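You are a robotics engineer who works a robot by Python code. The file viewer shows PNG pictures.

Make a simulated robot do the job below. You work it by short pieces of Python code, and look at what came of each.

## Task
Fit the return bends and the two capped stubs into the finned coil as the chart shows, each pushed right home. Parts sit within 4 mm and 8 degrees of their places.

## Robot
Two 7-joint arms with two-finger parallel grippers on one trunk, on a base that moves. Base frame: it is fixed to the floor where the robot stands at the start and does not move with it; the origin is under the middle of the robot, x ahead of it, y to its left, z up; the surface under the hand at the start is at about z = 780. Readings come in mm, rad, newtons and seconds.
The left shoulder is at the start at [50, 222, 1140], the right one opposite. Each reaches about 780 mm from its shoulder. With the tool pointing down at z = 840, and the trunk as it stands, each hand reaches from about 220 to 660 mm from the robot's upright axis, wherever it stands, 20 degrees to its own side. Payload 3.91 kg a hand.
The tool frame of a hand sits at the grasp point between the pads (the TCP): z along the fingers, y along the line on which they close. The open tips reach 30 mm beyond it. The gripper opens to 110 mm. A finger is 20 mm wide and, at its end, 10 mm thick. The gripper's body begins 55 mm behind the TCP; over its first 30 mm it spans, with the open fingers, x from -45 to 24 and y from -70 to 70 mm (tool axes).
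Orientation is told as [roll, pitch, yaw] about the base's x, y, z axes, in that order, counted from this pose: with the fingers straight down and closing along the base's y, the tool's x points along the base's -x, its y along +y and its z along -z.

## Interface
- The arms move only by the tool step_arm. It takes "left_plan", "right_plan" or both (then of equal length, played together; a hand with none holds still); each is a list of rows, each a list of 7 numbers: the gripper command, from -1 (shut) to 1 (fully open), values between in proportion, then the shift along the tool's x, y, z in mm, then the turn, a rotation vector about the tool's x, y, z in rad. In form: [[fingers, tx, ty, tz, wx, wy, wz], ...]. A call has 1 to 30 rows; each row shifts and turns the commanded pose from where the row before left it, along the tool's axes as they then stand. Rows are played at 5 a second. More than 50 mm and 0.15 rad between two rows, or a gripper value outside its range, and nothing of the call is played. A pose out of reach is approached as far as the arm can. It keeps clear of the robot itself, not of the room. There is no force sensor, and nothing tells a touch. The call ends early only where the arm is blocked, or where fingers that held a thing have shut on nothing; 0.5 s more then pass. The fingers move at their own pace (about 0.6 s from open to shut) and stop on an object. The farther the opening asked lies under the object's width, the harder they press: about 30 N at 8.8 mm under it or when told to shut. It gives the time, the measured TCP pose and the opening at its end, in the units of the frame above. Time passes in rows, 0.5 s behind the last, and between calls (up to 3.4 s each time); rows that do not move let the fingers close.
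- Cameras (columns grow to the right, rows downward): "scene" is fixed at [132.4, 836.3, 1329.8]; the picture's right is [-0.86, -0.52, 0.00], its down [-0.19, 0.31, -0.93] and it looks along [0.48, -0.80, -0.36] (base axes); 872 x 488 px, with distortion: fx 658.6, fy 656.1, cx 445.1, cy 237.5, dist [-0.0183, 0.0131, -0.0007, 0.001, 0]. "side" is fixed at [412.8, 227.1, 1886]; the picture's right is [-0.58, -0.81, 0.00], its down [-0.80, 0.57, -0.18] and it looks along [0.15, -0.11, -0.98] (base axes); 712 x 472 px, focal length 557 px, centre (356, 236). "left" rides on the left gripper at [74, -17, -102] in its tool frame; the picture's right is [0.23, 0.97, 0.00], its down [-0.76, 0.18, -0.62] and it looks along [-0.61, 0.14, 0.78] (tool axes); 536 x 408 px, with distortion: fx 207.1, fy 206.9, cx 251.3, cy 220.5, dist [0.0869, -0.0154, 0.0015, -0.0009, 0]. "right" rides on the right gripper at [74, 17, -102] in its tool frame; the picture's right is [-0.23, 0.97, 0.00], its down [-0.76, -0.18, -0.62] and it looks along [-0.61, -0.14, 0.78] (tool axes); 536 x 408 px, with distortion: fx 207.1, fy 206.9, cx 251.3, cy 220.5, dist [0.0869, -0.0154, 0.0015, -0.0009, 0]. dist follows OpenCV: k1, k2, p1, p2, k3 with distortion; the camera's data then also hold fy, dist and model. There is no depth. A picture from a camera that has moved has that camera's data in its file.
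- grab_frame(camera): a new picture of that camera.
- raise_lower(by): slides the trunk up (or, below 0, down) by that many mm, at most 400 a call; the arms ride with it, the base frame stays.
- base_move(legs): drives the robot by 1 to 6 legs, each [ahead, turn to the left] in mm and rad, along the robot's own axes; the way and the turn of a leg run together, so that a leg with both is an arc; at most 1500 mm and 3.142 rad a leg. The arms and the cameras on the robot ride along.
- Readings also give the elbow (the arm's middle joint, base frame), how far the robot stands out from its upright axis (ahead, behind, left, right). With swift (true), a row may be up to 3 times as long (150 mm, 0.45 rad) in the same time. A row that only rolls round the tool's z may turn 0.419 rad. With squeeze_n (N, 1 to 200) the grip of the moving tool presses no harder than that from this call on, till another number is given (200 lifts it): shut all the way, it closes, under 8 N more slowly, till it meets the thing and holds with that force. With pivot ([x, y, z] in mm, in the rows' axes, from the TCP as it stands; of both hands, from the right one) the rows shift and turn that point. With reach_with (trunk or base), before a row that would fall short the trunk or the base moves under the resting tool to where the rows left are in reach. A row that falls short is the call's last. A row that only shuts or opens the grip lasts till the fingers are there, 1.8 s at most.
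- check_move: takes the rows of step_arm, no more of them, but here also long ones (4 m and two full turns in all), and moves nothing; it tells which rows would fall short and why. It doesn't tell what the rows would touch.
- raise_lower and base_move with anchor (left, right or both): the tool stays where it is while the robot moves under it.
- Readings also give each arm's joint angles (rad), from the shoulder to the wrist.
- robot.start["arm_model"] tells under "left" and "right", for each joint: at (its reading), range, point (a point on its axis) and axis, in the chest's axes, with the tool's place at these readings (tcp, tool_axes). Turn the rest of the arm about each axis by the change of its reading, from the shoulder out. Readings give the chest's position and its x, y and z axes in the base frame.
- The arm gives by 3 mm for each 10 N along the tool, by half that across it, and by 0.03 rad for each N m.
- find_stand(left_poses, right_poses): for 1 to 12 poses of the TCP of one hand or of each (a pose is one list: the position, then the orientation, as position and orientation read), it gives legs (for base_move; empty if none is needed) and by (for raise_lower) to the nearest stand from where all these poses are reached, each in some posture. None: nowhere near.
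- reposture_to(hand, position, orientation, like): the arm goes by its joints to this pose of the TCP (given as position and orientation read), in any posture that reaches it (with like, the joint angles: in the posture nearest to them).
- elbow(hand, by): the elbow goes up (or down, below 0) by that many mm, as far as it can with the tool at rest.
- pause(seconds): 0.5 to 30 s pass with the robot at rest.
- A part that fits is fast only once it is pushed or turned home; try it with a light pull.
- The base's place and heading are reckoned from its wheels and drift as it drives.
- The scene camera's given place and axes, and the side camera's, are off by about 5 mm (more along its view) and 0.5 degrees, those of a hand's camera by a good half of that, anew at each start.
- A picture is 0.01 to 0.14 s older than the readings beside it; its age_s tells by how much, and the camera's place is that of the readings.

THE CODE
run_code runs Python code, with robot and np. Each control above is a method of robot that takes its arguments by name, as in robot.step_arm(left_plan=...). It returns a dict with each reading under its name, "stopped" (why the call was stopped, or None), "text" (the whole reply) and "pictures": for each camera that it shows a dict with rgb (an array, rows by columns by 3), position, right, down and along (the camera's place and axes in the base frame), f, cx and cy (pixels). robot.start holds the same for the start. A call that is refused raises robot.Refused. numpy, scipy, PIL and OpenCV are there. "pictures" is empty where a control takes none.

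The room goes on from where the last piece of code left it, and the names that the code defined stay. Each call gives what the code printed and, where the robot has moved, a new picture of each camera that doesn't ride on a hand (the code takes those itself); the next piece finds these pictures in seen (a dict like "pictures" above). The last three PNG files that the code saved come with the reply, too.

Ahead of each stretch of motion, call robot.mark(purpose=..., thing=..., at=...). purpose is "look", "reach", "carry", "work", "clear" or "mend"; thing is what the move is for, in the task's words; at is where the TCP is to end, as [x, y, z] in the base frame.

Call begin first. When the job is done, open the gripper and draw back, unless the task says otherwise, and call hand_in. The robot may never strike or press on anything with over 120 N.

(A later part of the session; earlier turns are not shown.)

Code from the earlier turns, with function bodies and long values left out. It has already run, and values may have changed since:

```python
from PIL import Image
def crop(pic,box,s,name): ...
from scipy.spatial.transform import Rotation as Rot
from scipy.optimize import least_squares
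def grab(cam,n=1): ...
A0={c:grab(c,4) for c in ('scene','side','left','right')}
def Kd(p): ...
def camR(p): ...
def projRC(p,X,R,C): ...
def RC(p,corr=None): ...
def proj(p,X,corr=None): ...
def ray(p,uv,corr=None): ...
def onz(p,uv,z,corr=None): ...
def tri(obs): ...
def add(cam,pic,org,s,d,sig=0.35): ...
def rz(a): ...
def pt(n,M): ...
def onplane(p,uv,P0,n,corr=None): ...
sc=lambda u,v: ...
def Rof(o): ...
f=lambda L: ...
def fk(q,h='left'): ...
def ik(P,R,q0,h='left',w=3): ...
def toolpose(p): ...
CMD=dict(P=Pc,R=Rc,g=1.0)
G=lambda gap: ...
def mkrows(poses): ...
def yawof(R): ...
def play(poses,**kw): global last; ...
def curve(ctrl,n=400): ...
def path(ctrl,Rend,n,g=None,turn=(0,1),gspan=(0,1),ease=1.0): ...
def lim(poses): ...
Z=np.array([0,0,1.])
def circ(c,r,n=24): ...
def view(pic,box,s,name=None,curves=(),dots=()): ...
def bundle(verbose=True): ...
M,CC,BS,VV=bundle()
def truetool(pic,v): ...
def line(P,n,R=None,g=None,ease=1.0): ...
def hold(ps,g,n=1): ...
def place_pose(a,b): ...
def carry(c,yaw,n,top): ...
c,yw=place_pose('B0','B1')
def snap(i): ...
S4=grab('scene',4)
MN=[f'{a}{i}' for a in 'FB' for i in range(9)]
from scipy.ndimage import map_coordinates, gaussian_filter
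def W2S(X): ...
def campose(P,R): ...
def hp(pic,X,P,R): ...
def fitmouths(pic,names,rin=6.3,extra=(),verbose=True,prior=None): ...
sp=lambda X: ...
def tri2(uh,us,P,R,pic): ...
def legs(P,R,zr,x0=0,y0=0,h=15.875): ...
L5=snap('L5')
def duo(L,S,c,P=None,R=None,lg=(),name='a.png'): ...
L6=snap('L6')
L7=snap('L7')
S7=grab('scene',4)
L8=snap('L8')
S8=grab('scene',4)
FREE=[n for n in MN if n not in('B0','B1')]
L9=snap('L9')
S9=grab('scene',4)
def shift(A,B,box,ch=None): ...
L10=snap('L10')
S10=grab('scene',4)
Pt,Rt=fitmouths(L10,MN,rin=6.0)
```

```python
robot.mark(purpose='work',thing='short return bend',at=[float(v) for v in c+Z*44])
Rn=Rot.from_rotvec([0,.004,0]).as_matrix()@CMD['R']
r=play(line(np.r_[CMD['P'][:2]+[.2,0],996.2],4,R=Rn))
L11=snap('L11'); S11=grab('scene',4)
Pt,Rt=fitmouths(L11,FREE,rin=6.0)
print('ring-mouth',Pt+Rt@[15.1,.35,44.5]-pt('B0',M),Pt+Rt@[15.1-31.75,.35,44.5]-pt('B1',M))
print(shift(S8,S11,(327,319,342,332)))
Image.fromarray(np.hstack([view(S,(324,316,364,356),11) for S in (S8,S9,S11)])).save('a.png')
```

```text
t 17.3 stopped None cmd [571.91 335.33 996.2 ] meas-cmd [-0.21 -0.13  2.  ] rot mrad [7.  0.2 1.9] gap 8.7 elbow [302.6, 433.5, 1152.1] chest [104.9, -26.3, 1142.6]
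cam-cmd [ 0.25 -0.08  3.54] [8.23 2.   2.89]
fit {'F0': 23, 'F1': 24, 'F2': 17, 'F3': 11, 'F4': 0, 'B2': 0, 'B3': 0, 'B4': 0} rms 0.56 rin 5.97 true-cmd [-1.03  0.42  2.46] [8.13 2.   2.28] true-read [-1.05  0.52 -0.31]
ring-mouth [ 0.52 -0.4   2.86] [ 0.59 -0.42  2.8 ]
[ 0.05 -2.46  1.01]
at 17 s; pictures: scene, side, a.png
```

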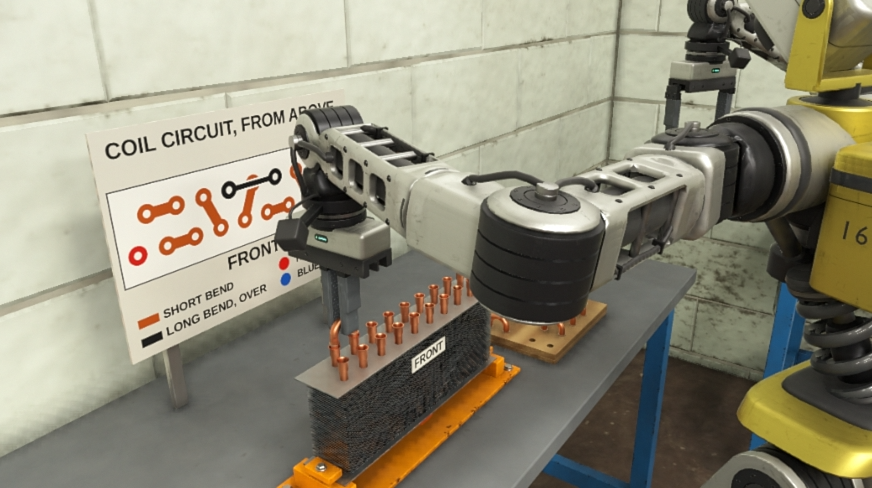

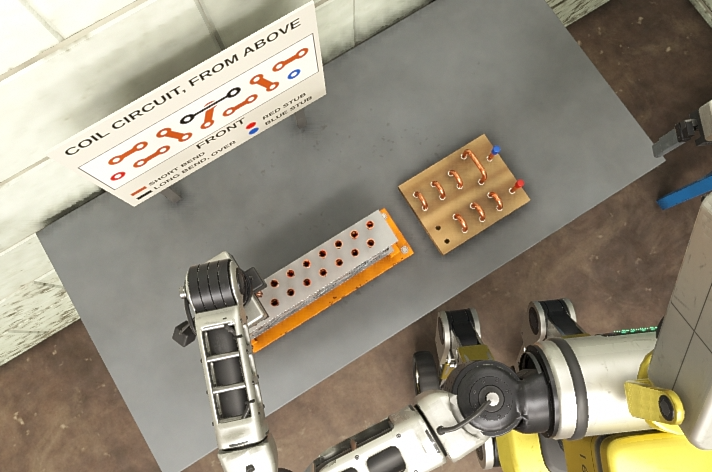

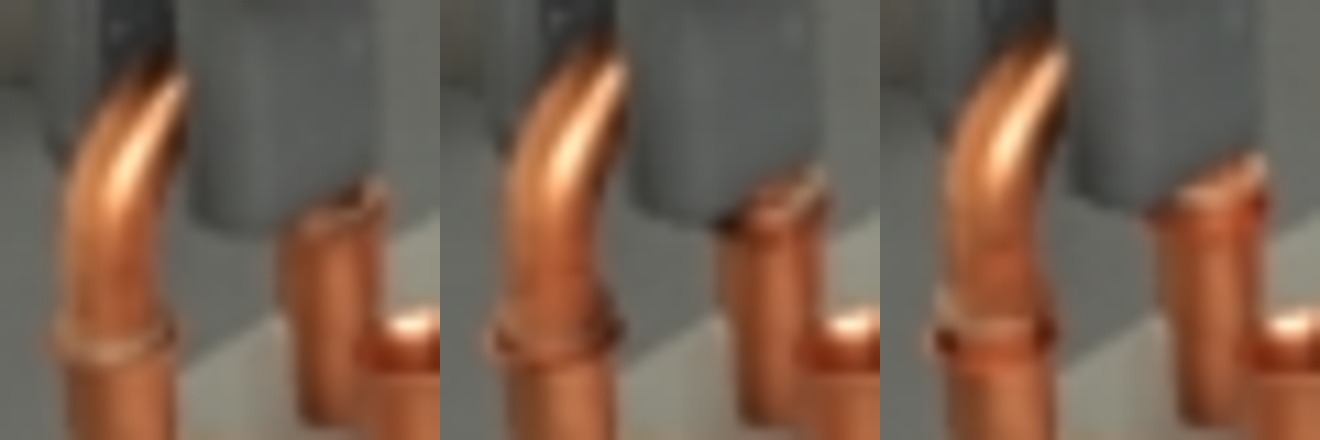

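```python
r=play(line(np.r_[CMD['P'][:2],980.4],4,ease=.5))
L12=snap('L12'); S12=grab('scene',4)
Pt,Rt=fitmouths(L12,FREE,rin=6.0)
print('ring-mouth',Pt+Rt@[15.1,.35,44.5]-pt('B0',M),Pt+Rt@[15.1-31.75,.35,44.5]-pt('B1',M))
print(shift(S8,S12,(327,319,342,332)))
Image.fromarray(np.hstack([view(S,(324,316,364,356),11) for S in (S7,S8,S12)])).save('a.png')
```

```text
t 18.6 stopped None cmd [571.91 335.33 980.4 ] meas-cmd [ 1.19 -1.53  9.5 ] rot mrad [ 8.   0.2 -0.1] gap 8.7 elbow [301.4, 434.0, 1152.0] chest [102.1, -28.9, 1142.0]
cam-cmd [ 0.11 -1.52 10.22] [ 8.62  1.12 -0.69]
fit {'F0': 24, 'F1': 24, 'F2': 16, 'F3': 9, 'F4': 0, 'B2': 0, 'B3': 0, 'B4': 0} rms 0.61 rin 6.01 true-cmd [-0.94 -0.27  9.72] [8.47 1.36 0.42] true-read [-1.59  1.26 -0.14]
ring-mouth [ 0.66 -1.12 -5.69] [ 0.67 -1.13 -5.73]
[ 0.45 -0.45  0.96]
at 19 s; pictures: scene, side, a.png
```

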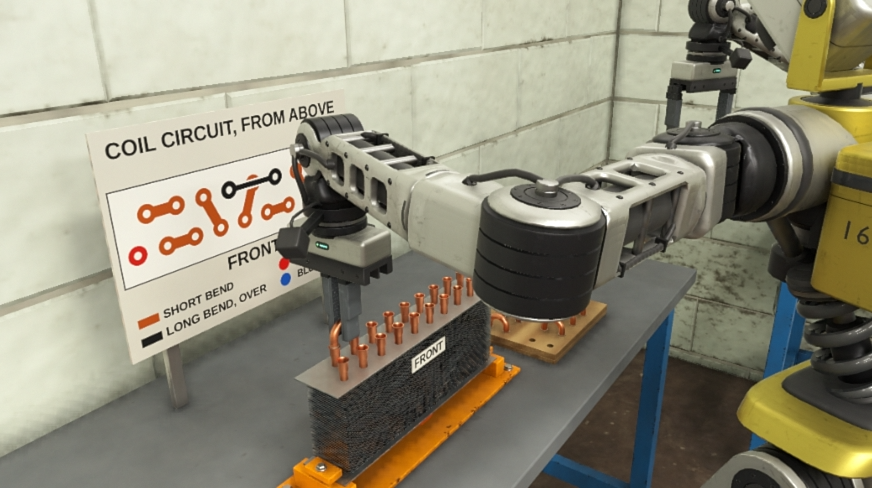

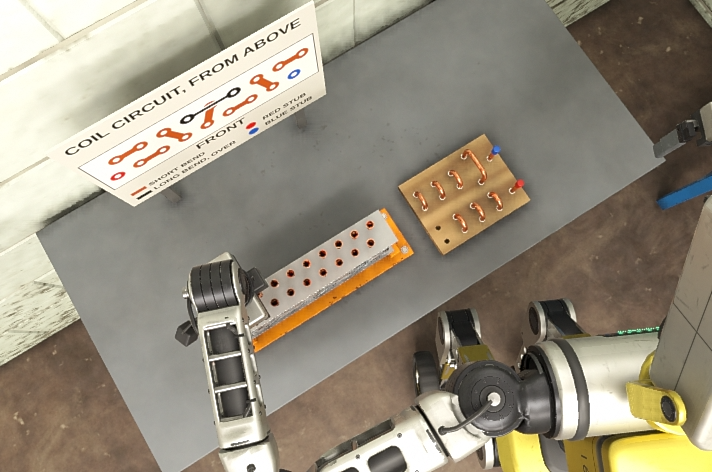

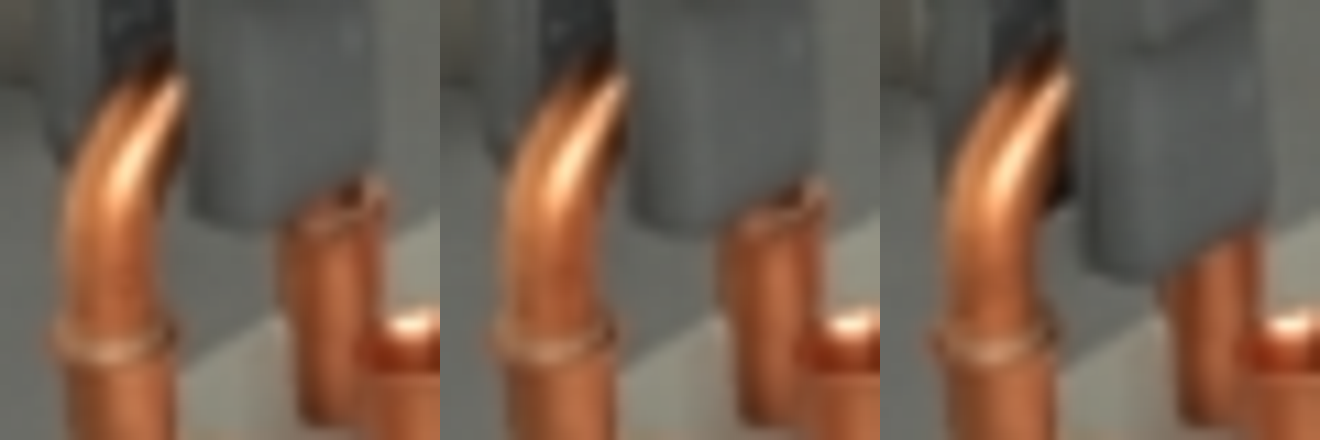

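```python
Lh=grab('left',12)
u,v=hp(Lh,pt('F0',M),Pt,Rt)[0].astype(int)
Lb=dict(Lh); Lb['rgb']=(255*(Lh['rgb']/255.)**.55).astype(np.uint8)
ims=[view(Lb,(u-14,v-18,u+14,v+14),16)]
for d in (10,14): ims.append(view(Lb,(u-14,v-18,u+14,v+14),16,dots=list(hp(Lh,circ(pt('F0',M)-Z*d,4.8,12),Pt,Rt))))
Image.fromarray(np.hstack(ims)).save('a.png')
u,v=sp(pt('F1',M))[0].astype(int)
view(S4,(u-36,v-26,u+28,v+36),14,'b.png',dots=[sp(pt('F1',M)-Z*d+7*A0['scene']['right'])[0] for d in (0,5,10,15,20)])
```

```text
at 19 s; pictures: a.png, b.png
```

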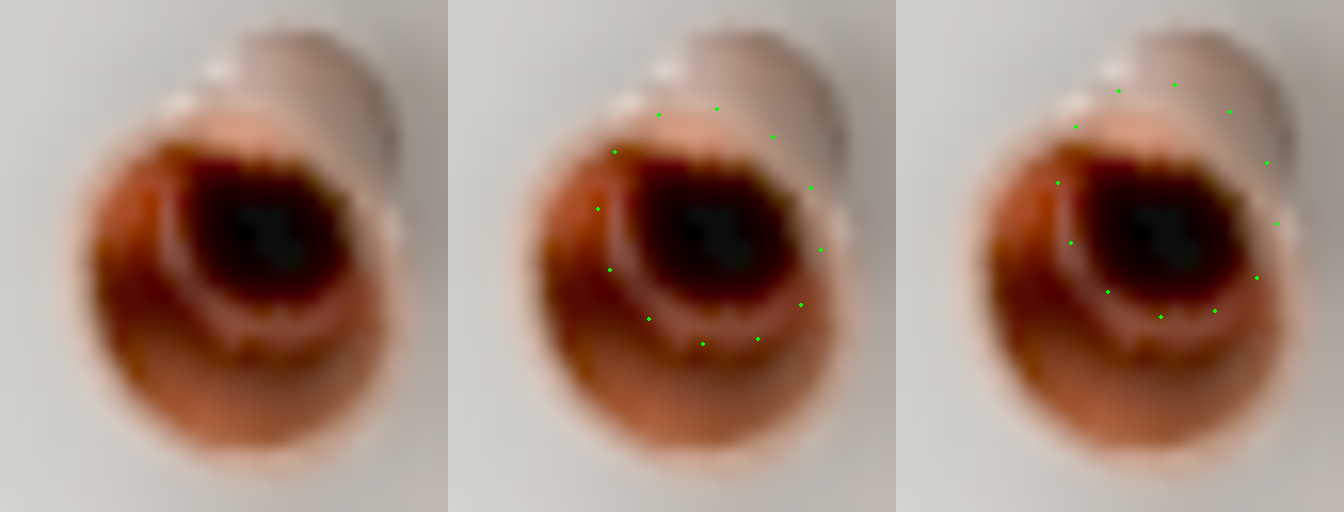

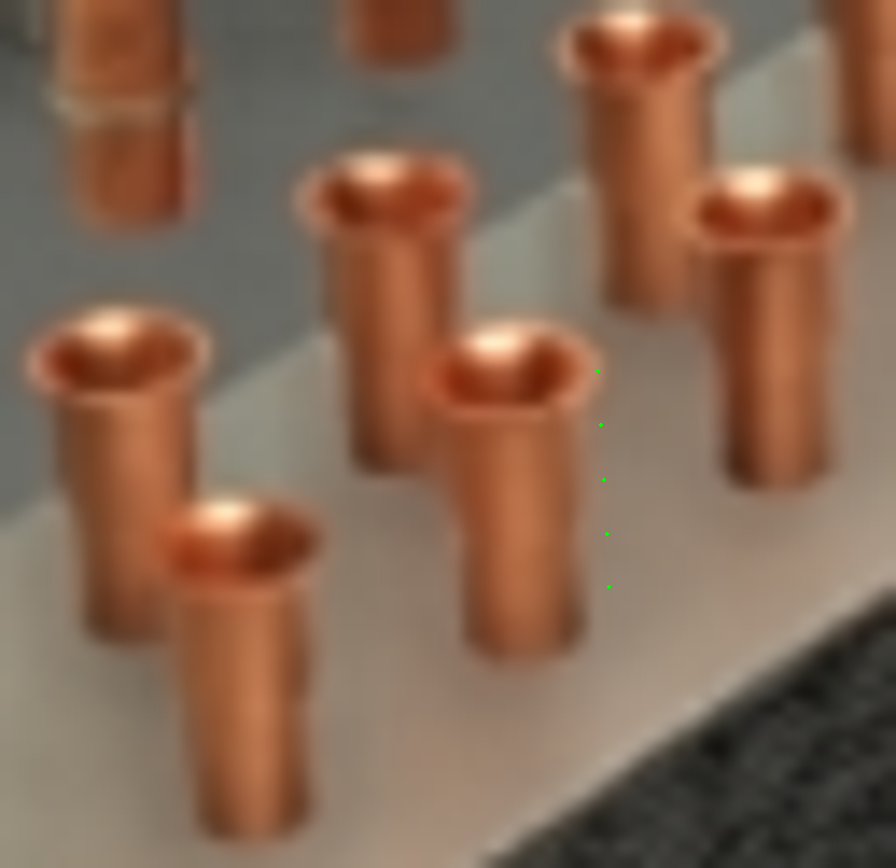

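```python
r=play(line(np.r_[CMD['P'][:2],989.75],3))
L13=snap('L13'); S13=grab('scene',4)
Pt,Rt=fitmouths(L13,FREE,rin=6.0); print(Pt)
print('part',shift(S12,S13,(327,322,340,340)))
def gshift(A,B,box):
    x0,y0,x1,y1=box; f=lambda p:gaussian_filter(p['rgb'].astype(float).mean(2),.7)
    a,b=f(A),f(B); yy,xx=np.mgrid[y0:y1,x0:x1]
    s=least_squares(lambda d:(map_coordinates(b,[yy+d[1],xx+d[0]],order=3)*d[2]-a[y0:y1,x0:x1]).ravel(),[0,0,1.],loss='soft_l1',f_scale=10); return s.x
print('hand',gshift(S12,S13,(312,238,334,254)),'before',gshift(S8,S9,(312,234,334,250)),gshift(S8,S7,(312,234,334,250)))
Image.fromarray(np.hstack([view(S,(324,316,364,356),11) for S in (S8,S12,S13)])).save('a.png')
```

```text
t 19.4 stopped None cmd [571.91 335.33 989.75] meas-cmd [ 0.99 -1.33  1.05] rot mrad [-3.   1.2 -5.1] gap 8.7 elbow [304.3, 435.2, 1156.0] chest [105.8, -28.0, 1142.2]
cam-cmd [-0.3  -2.08  0.02] [-1.18  2.17 -3.53]
fit {'F0': 24, 'F1': 24, 'F2': 17, 'F3': 8, 'F4': 0, 'B2': 0, 'B3': 0, 'B4': 0} rms 0.53 rin 6.01 true-cmd [-0.9  -0.26  0.88] [-1.42  1.95 -3.97] true-read [-1.24  1.45  0.34]
[571.02 335.08 990.63]
part [-0.02 -0.56  1.03]
hand [-0.88 -0.77  0.99] before [-0.35 -1.58  0.99] [-0.67 -0.77  0.99]
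at 19 s; pictures: scene, side, a.png
```

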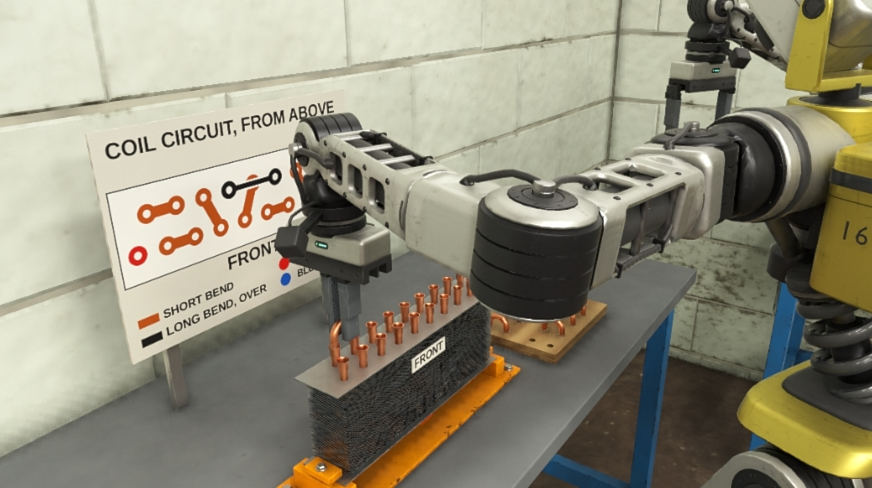

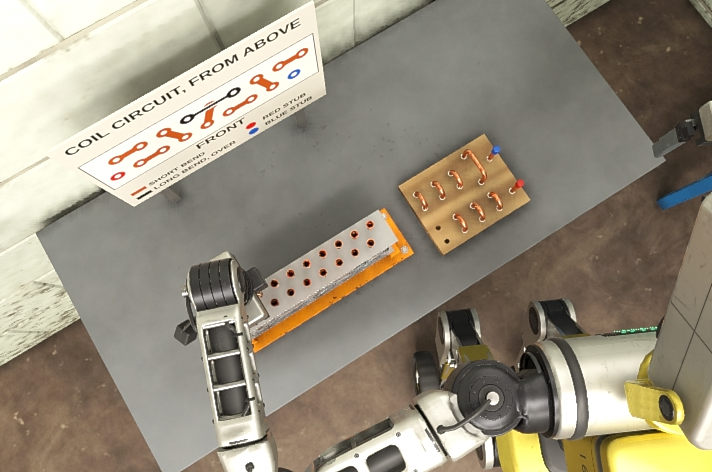

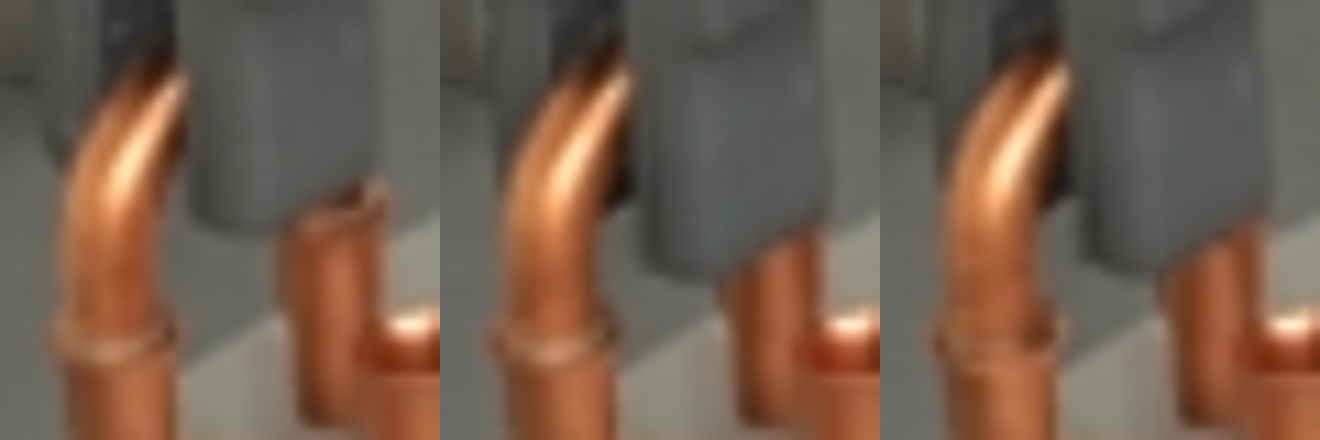

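```python
r=play(line(np.r_[CMD['P'][:2],993.75],2))
L14=snap('L14'); S14=grab('scene',4)
Pt,Rt=fitmouths(L14,FREE,rin=6.0); print(Pt)
print('part',shift(S12,S14,(327,322,340,337)))
print('hand',gshift(S12,S14,(312,238,334,254)))
Image.fromarray(np.hstack([view(S,(324,316,364,356),11) for S in (S12,S13,S14)])).save('a.png')
```

```text
t 20.1 stopped None cmd [571.91 335.33 993.75] meas-cmd [ 0.69 -0.23  1.55] rot mrad [ 1.  -1.8 -5.1] gap 8.7 elbow [304.3, 435.2, 1156.0] chest [105.8, -28.1, 1142.5]
cam-cmd [ 0.5  -0.28  0.91] [ 0.8  -1.35 -5.96]
fit {'F0': 23, 'F1': 24, 'F2': 16, 'F3': 10, 'F4': 0, 'B2': 0, 'B3': 0, 'B4': 0} rms 0.59 rin 5.96 true-cmd [-0.76  0.15  0.79] [ 0.69 -1.16 -5.75] true-read [-1.35  0.41 -0.44]
[571.16 335.48 994.54]
part [-0.57 -3.38  1.01]
hand [-1.61 -3.99  0.99]
at 20 s; pictures: scene, side, a.png
```

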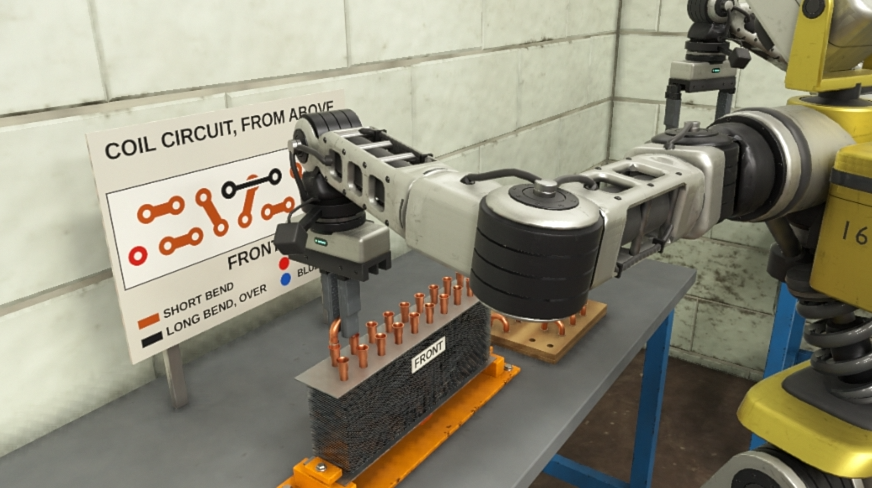

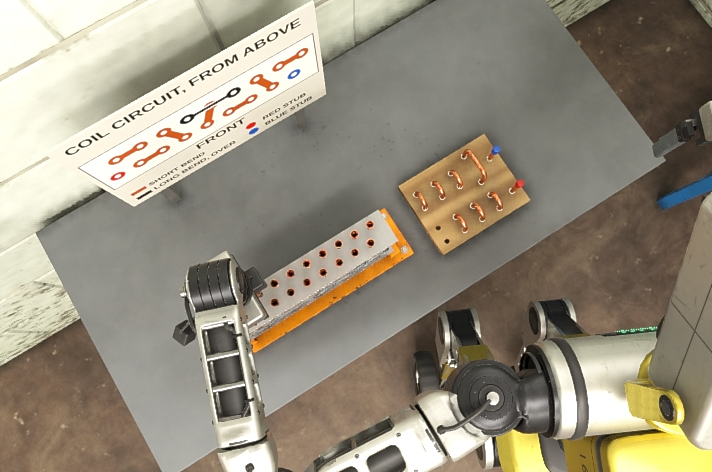

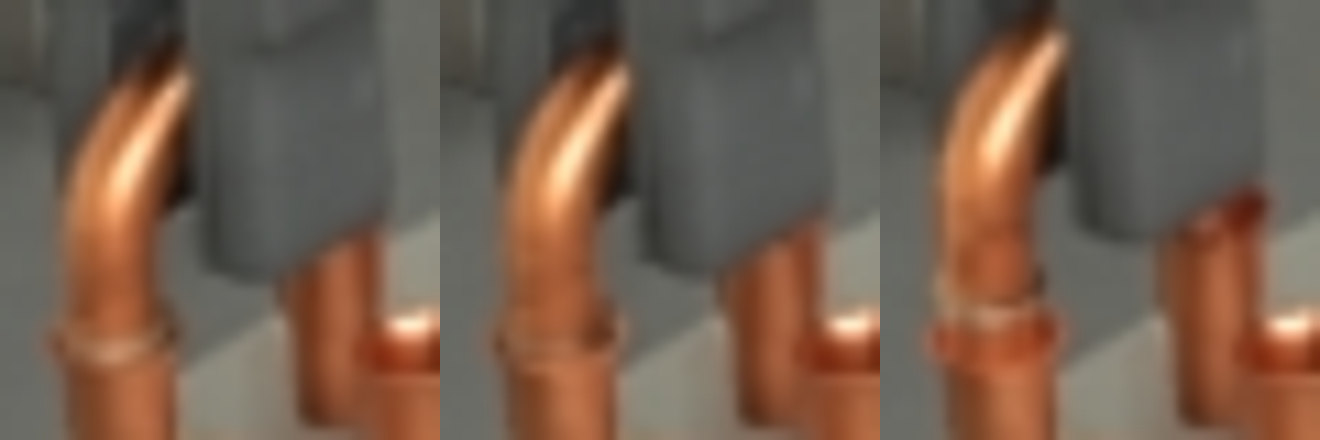

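```python
xy=CMD['P'][:2].copy(); Rk=CMD['R']
at=lambda z,g:(np.r_[xy,z],Rk,g)
robot.mark(purpose='work',thing='short return bend',at=[float(xy[0]),float(xy[1]),1009.])
r=play([at(990,-1),at(987.5,-1),at(987.5,G(18)),at(994,G(18)),at(1007,G(18)),at(1014,G(18)),at(1014,-1),at(1010,-1),at(1006,-1)])
L15=snap('L15'); S15=grab('scene',4)
Pt,Rt=fitmouths(L15,FREE,rin=6.0); print(Pt)
Image.fromarray(np.hstack([view(S,(324,300,364,356),11) for S in (S12,S15)])).save('a.png')
```

```text
t 23.2 stopped None cmd [ 571.91  335.33 1006.  ] meas-cmd [ 1.29 -2.13  4.8 ] rot mrad [ 8.   1.2 -4.1] gap 0.0 elbow [307.3, 433.8, 1152.4] chest [104.7, -28.5, 1139.2]
cam-cmd [ 0.75 -2.84  8.23] [ 6.8  -0.86 -2.88]
fit {'F0': 24, 'F1': 24, 'F2': 22, 'F3': 13, 'F4': 2, 'B2': 0, 'B3': 0, 'B4': 0} rms 0.55 rin 5.95 true-cmd [-0.06 -1.78  6.53] [ 6.61 -1.18 -3.51] true-read [-1.07  0.7   0.01]
[ 571.86  333.55 1012.53]
at 23 s; pictures: scene, side, a.png
```

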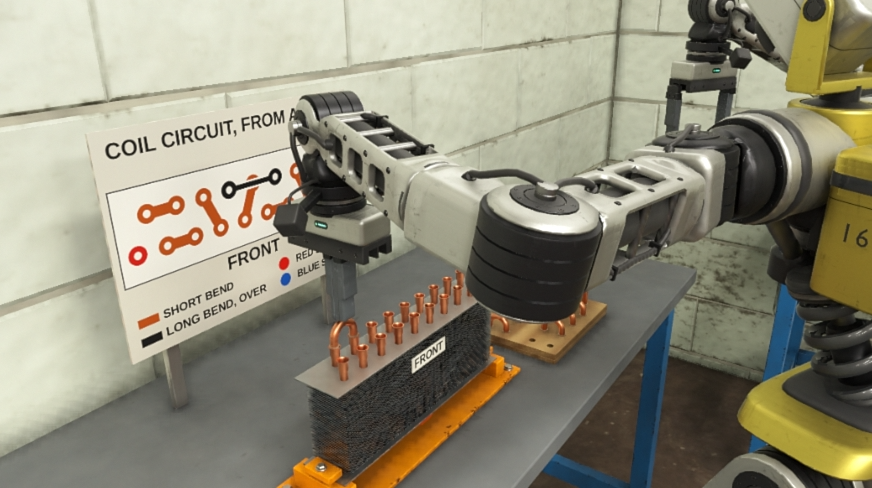

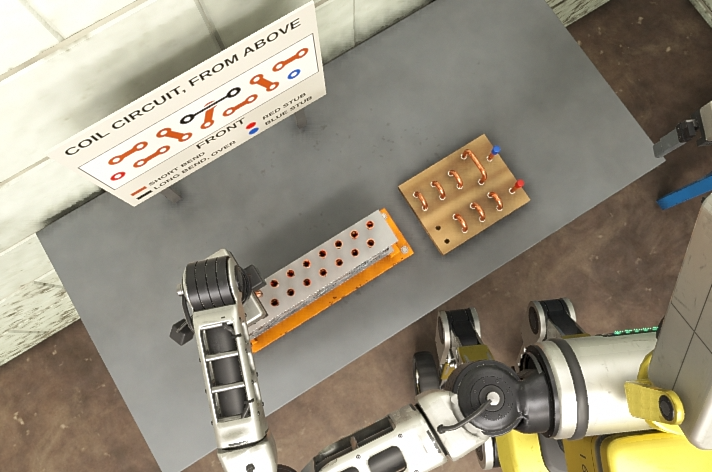

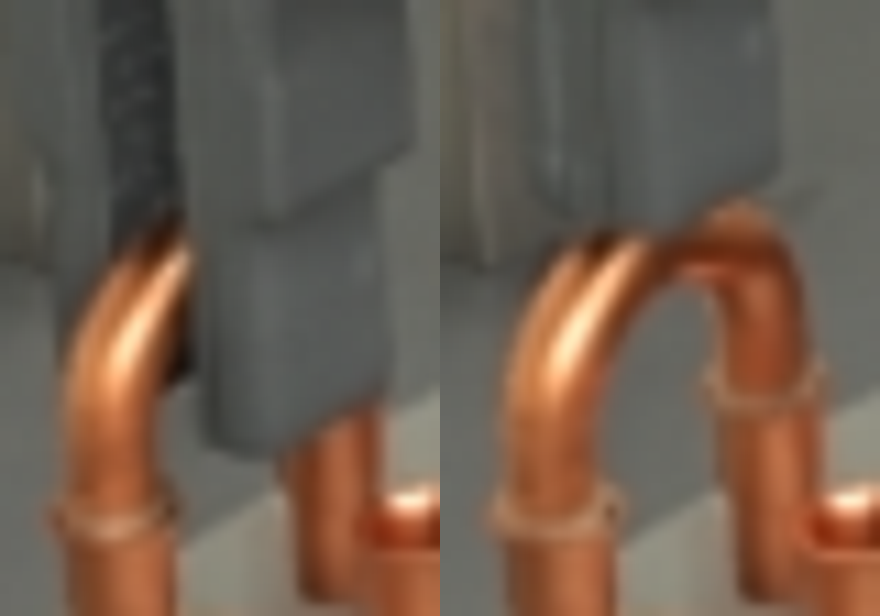

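```python
r=play([at(1002,-1),at(998,-1),at(994.5,-1)])
L16=snap('L16'); S16=grab('scene',4)
Pt,Rt=fitmouths(L16,FREE,rin=6.0); print(Pt)
print('part',shift(S15,S16,(327,318,360,332)))
Image.fromarray(np.hstack([view(S,(324,300,364,356),11) for S in (S15,S16)])).save('a.png')
```

```text
t 24.0 stopped None cmd [571.91 335.33 994.5 ] meas-cmd [ 0.99 -2.13 16.1 ] rot mrad [19.   3.2 -1.1] gap 0.0 elbow [306.0, 432.5, 1151.5] chest [102.3, -29.1, 1139.5]
cam-cmd [ 0.71 -3.25 18.03] [20.9   2.64 -1.58]
fit {'F0': 24, 'F1': 24, 'F2': 23, 'F3': 14, 'F4': 0, 'B2': 0, 'B3': 0, 'B4': 0} rms 0.55 rin 5.93 true-cmd [-0.57 -1.9  17.82] [20.46  2.1  -1.09] true-read [-1.42  0.79  0.75]
[ 571.34  333.43 1012.32]
part [-0.    0.02  1.  ]
at 24 s; pictures: scene, side, a.png
```

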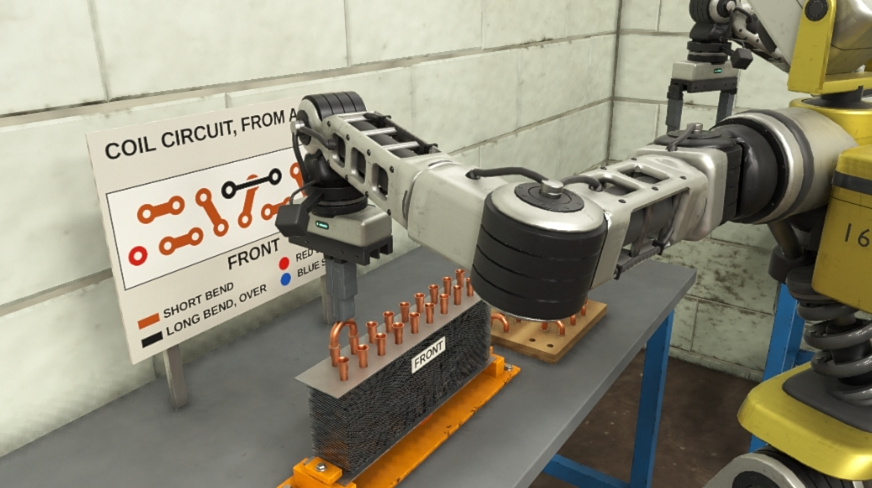

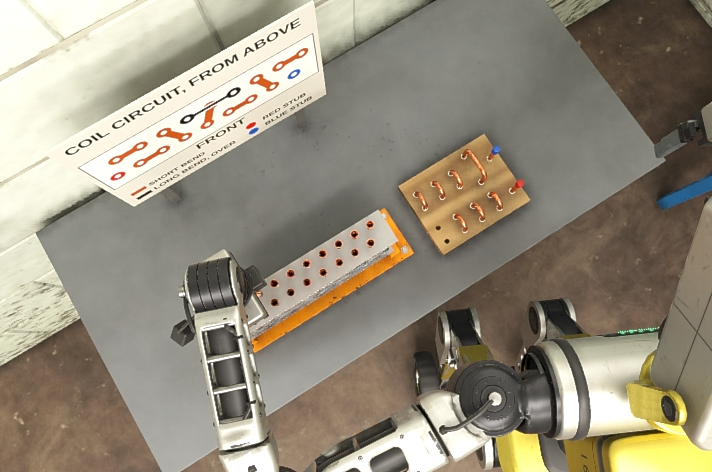

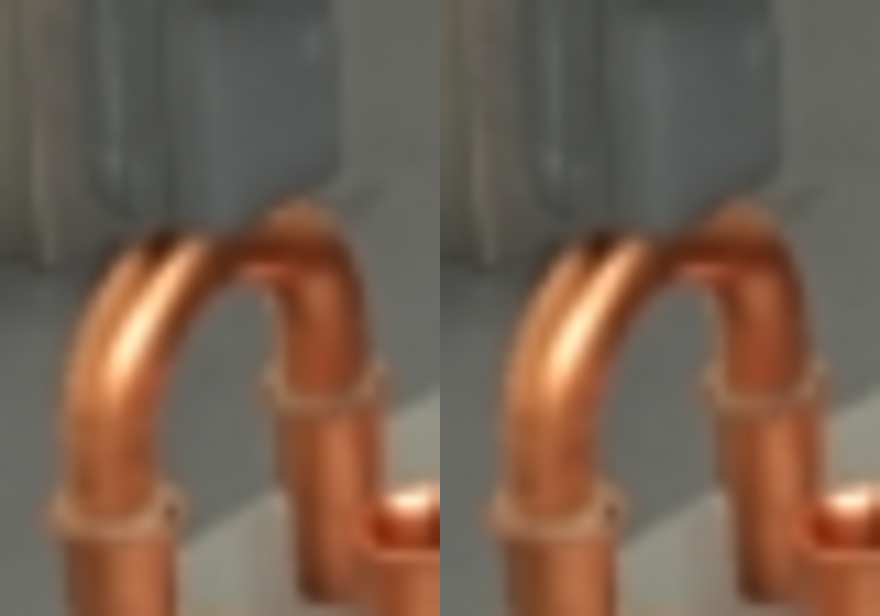

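```python
r=play([at(1004,-1),at(1012,-1),at(1012,G(18)),at(1006,G(18)),at(998,G(18)),at(995,G(18)),at(995,-1)])
L17=snap('L17'); S17=grab('scene',4)
Pt,Rt=fitmouths(L17,FREE,rin=6.0); print(Pt)
r=play([at(997.5,-1)])
L18=snap('L18'); S18=grab('scene',4)
Pt,Rt=fitmouths(L18,FREE,rin=6.0); print(Pt)
print('part',shift(S17,S18,(327,322,340,337)),'hand',gshift(S17,S18,(312,234,334,250)))
Image.fromarray(np.hstack([view(S,(324,316,364,356),11) for S in (S16,S17,S18)])).save('a.png')
```

```text
t 26.2 stopped None cmd [571.91 335.33 995.  ] meas-cmd [ 0.39 -0.13  1.1 ] rot mrad [-2.   2.2 -4.1] gap 8.6 elbow [303.2, 435.6, 1151.3] chest [103.6, -27.8, 1138.6]
cam-cmd [-0.81 -0.86  2.28] [-2.61  4.37 -4.67]
fit {'F0': 24, 'F1': 24, 'F2': 15, 'F3': 8, 'F4': 0, 'B2': 0, 'B3': 0, 'B4': 0} rms 0.54 rin 6.02 true-cmd [-1.64  0.07  1.47] [-2.8   4.31 -4.  ] true-read [-1.43  0.56 -0.22]
[570.27 335.4  996.47]
t 26.7 stopped None cmd [571.91 335.33 997.5 ] meas-cmd [-1.01 -0.63 -0.1 ] rot mrad [ 3.   3.2 -4.1] gap 8.6 elbow [302.9, 433.3, 1154.9] chest [103.9, -27.8, 1138.6]
cam-cmd [-1.29 -0.81  1.02] [ 0.95  1.92 -2.37]
fit {'F0': 23, 'F1': 24, 'F2': 14, 'F3': 9, 'F4': 0, 'B2': 0, 'B3': 0, 'B4': 0} rms 0.64 rin 6.05 true-cmd [-2.24  0.32  0.9 ] [ 0.71  1.38 -3.89] true-read [-1.08  1.04  0.44]
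[569.68 335.65 998.4 ]
part [ 0.21 -1.41  0.99] hand [ 0.53 -1.56  1.01]
at 27 s; pictures: scene, side, a.png
```

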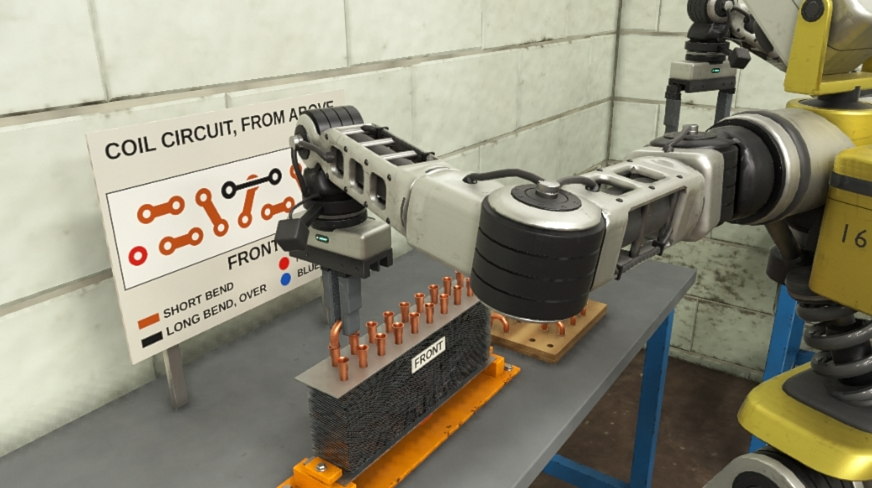

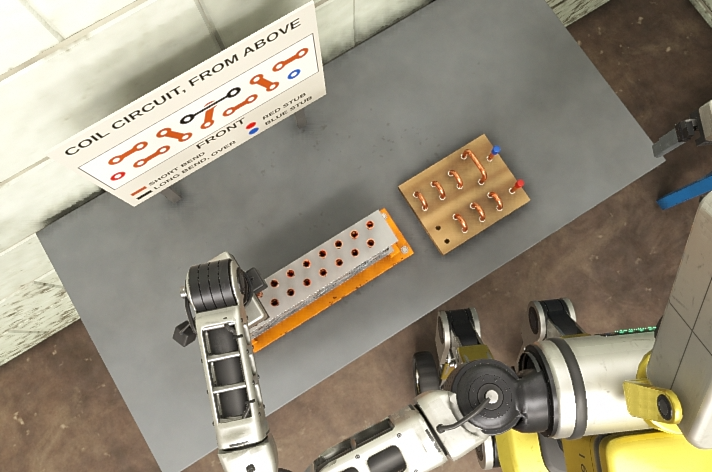

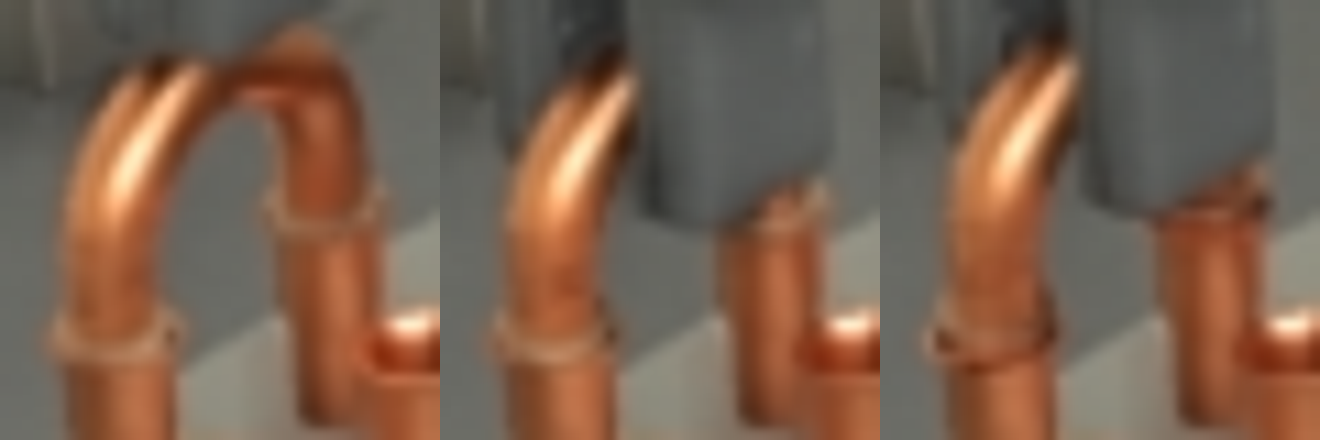

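```python
robot.mark(purpose='mend',thing='short return bend',at=[float(xy[0]),float(xy[1]),997.5])
r=play([at(997.5,G(15))])
L19=snap('L19'); S19=grab('scene',4)
Pt,Rt=fitmouths(L19,FREE,rin=6.0); print(Pt)
print('part',shift(S17,S19,(327,322,340,337)),'hand',gshift(S17,S19,(312,234,334,250)))
Image.fromarray(np.hstack([view(S,(324,316,364,356),11) for S in (S17,S18,S19)])).save('a.png')
```

```text
t 27.5 stopped None cmd [571.91 335.33 997.5 ] meas-cmd [-1.41 -0.43  0.2 ] rot mrad [ 3.   3.2 -3.1] gap 14.7 elbow [302.9, 433.3, 1154.9] chest [103.6, -27.8, 1138.6]
cam-cmd [-1.66 -0.54  1.25] [ 0.91  1.52 -1.83]
fit {'F0': 22, 'F1': 24, 'F2': 12, 'F3': 8, 'F4': 0, 'B2': 0, 'B3': 0, 'B4': 0} rms 0.57 rin 6.01 true-cmd [-2.61  0.23  0.68] [ 0.78  1.33 -2.66] true-read [-1.07  0.72 -0.05]
[569.31 335.57 998.18]
part [-0.38 -0.19  0.97] hand [ 0.71 -1.62  1.01]
at 28 s; pictures: scene, side, a.png
```

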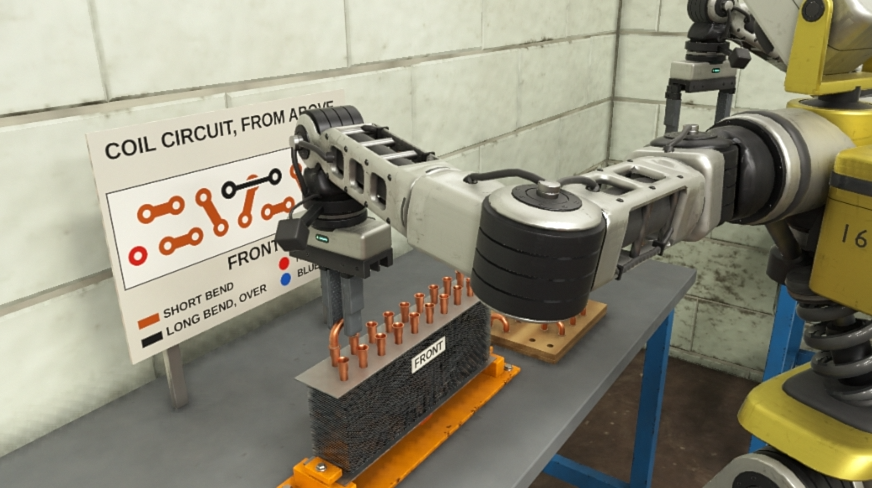

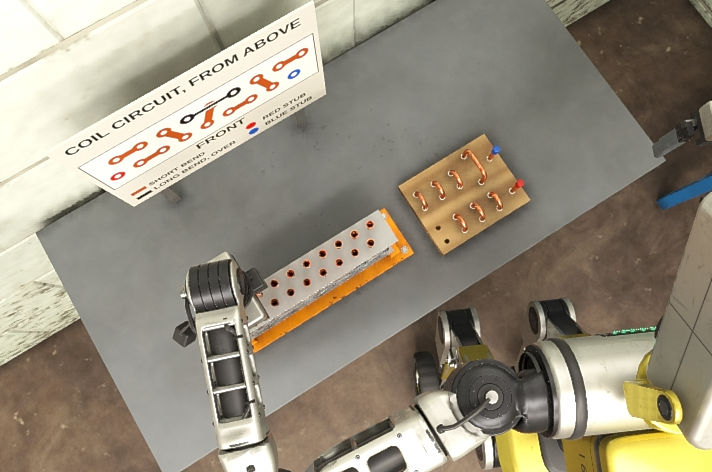

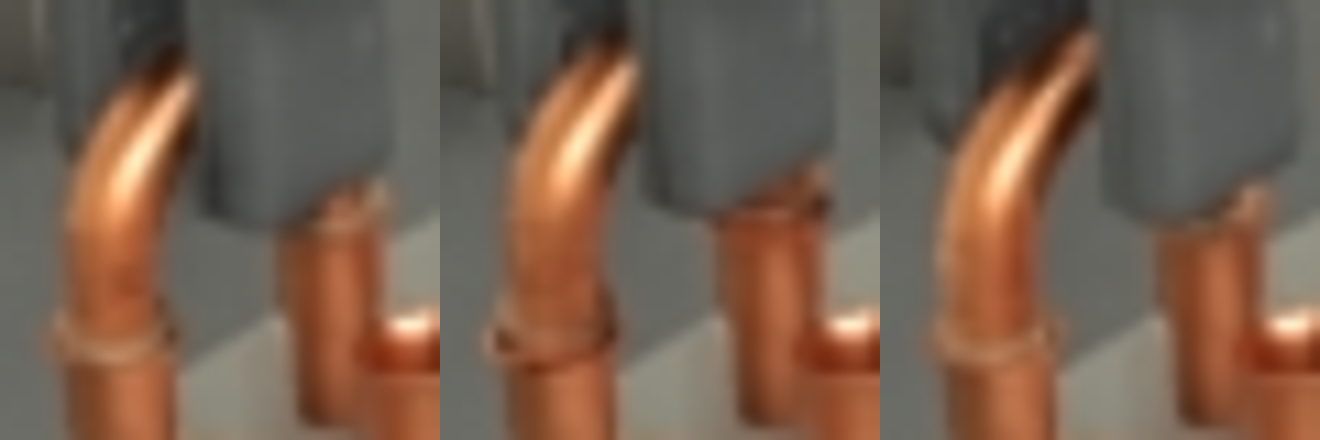

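```python
xy=xy+[.5,0]
r=play([at(995,G(15)),at(995,-1),at(1000,-1),at(1012,-1),at(1020,-1),at(1016,-1),at(1009,-1),at(1007,-1)])
L20=snap('L20'); S20=grab('scene',4)
Pt,Rt=fitmouths(L20,MN,rin=6.0)
print('ring-mouth',Pt+Rt@[15.1,.35,44.5]-pt('B0',M),Pt+Rt@[15.1-31.75,.35,44.5]-pt('B1',M))
duo(L20,S20,c,Pt,Rt,legs(Pt,Rt,44.5,-.8,.35))
```

```text
t 29.8 stopped None cmd [ 572.41  335.33 1007.  ] meas-cmd [ 1.69 -1.43  0.9 ] rot mrad [ 3.   3.2 -3.1] gap 8.5 elbow [306.3, 434.2, 1151.0] chest [104.7, -28.7, 1141.4]
cam-cmd [ 0.01 -2.02  1.04] [ 0.97  1.75 -2.37]
fit {'F0': 24, 'F1': 24, 'F2': 19, 'F3': 12, 'F4': 0, 'B0': 6, 'B1': 0, 'B2': 0, 'B3': 0, 'B4': 0} rms 0.63 rin 6.01 true-cmd [-1.1  -0.7   0.53] [ 0.82  1.69 -3.59] true-read [-1.95  1.03 -0.43]
ring-mouth [ 0.72 -1.52 11.72] [ 0.6  -1.53 11.68]
at 30 s; pictures: scene, side, a.png
```

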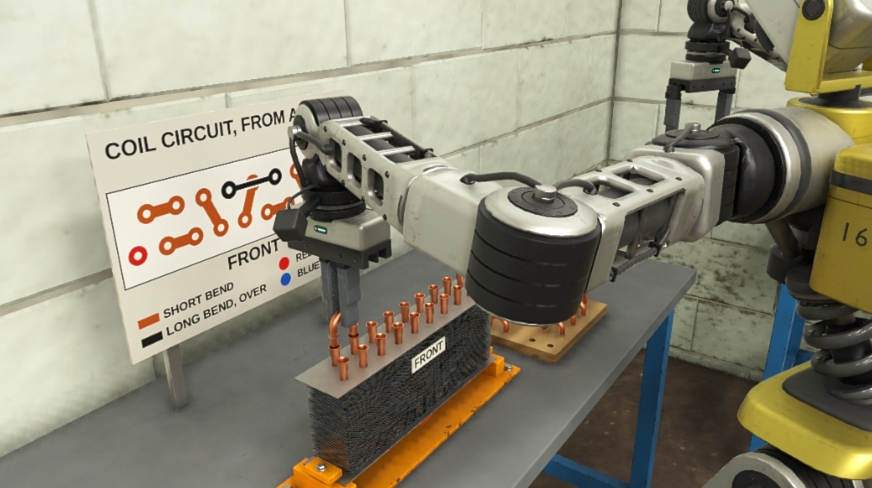

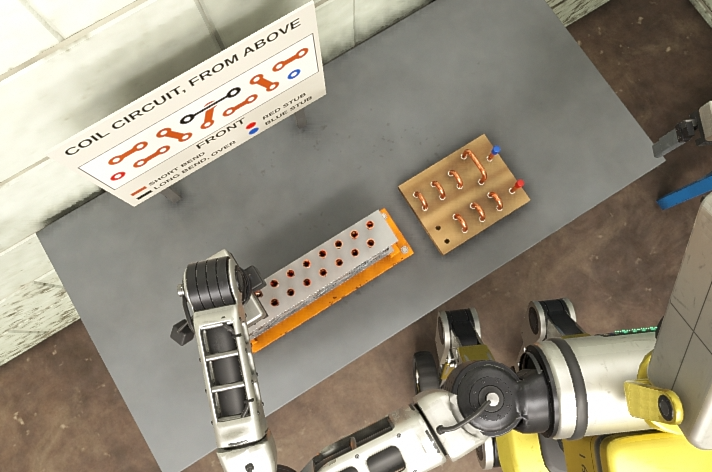

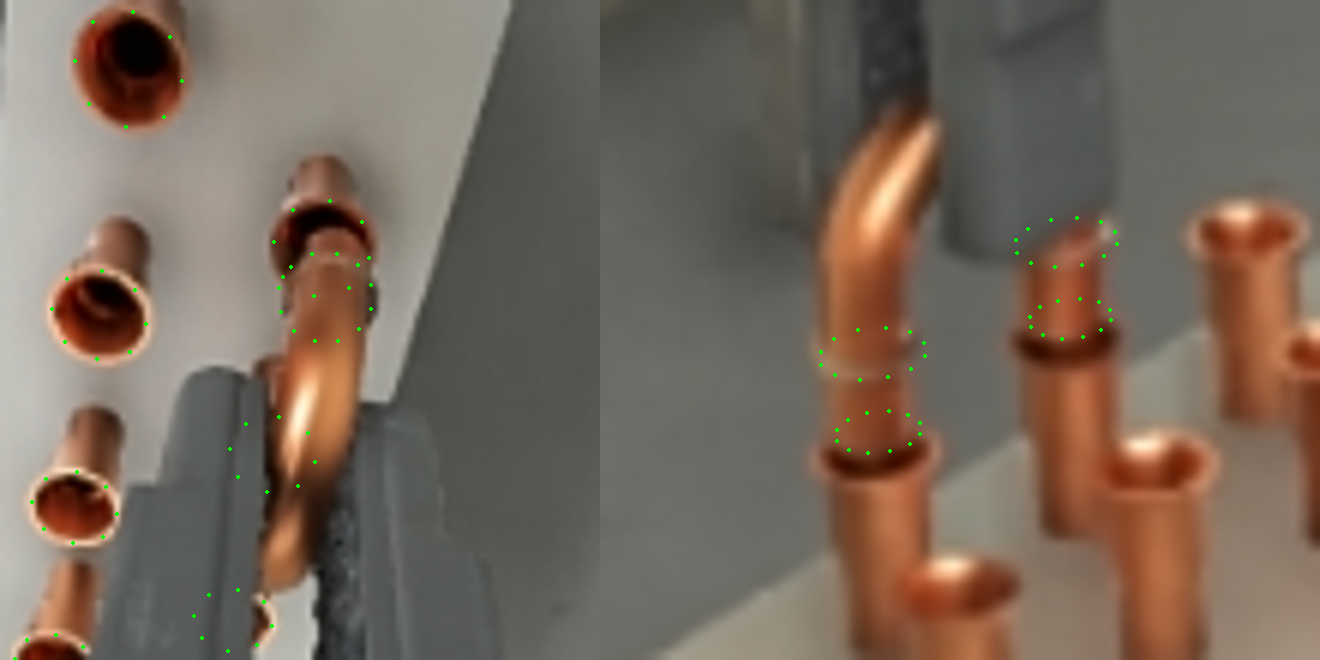

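```python
xy=xy+[-.9,.7]
robot.mark(purpose='work',thing='short return bend',at=[float(xy[0]),float(xy[1]),996.])
r=play([at(1006,-1),at(1002,-1),at(997,-1),at(992,-1),at(989,-1)])
S21=grab('scene',4)
r=play([at(993,-1),at(994.5,-1),at(994.5,-1),at(997,-1),at(999.5,-1)],squeeze_n=2)
L22=snap('L22'); S22=grab('scene',4)
Pt,Rt=fitmouths(L22,FREE,rin=6.0); print(Pt)
print('part',shift(S17,S21,(327,322,340,337)),shift(S17,S22,(327,322,340,337)),'hand',gshift(S21,S22,(312,234,334,250)))
Image.fromarray(np.hstack([view(S,(324,316,364,356),11) for S in (S17,S21,S22)])).save('a.png')
```

```text
t 31.0 stopped None cmd [571.51 336.03 989.  ] meas-cmd [0.69 0.77 5.6 ] rot mrad [ 8.   1.2 -3.1] gap 8.5 elbow [301.1, 435.4, 1148.1] chest [102.1, -28.3, 1140.6]
t 32.2 stopped None cmd [571.51 336.03 999.5 ] meas-cmd [ 2.39  0.37 -0.3 ] rot mrad [ 3.   0.2 -3.1] gap 9.4 elbow [303.5, 434.0, 1152.6] chest [104.7, -28.8, 1141.0]
cam-cmd [ 0.73 -0.31 -0.15] [ 1.01 -1.12 -1.85]
fit {'F0': 24, 'F1': 24, 'F2': 18, 'F3': 12, 'F4': 0, 'B2': 0, 'B3': 0, 'B4': 0} rms 0.52 rin 5.97 true-cmd [0.2  0.13 0.08] [ 0.74 -1.5  -2.71] true-read [-1.36  0.1   0.31]
[571.72 336.16 999.58]
part [-0.35  0.02  0.99] [-1.15 -3.63  0.99] hand [-1.78 -3.46  0.99]
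at 32 s; pictures: scene, side, a.png
```

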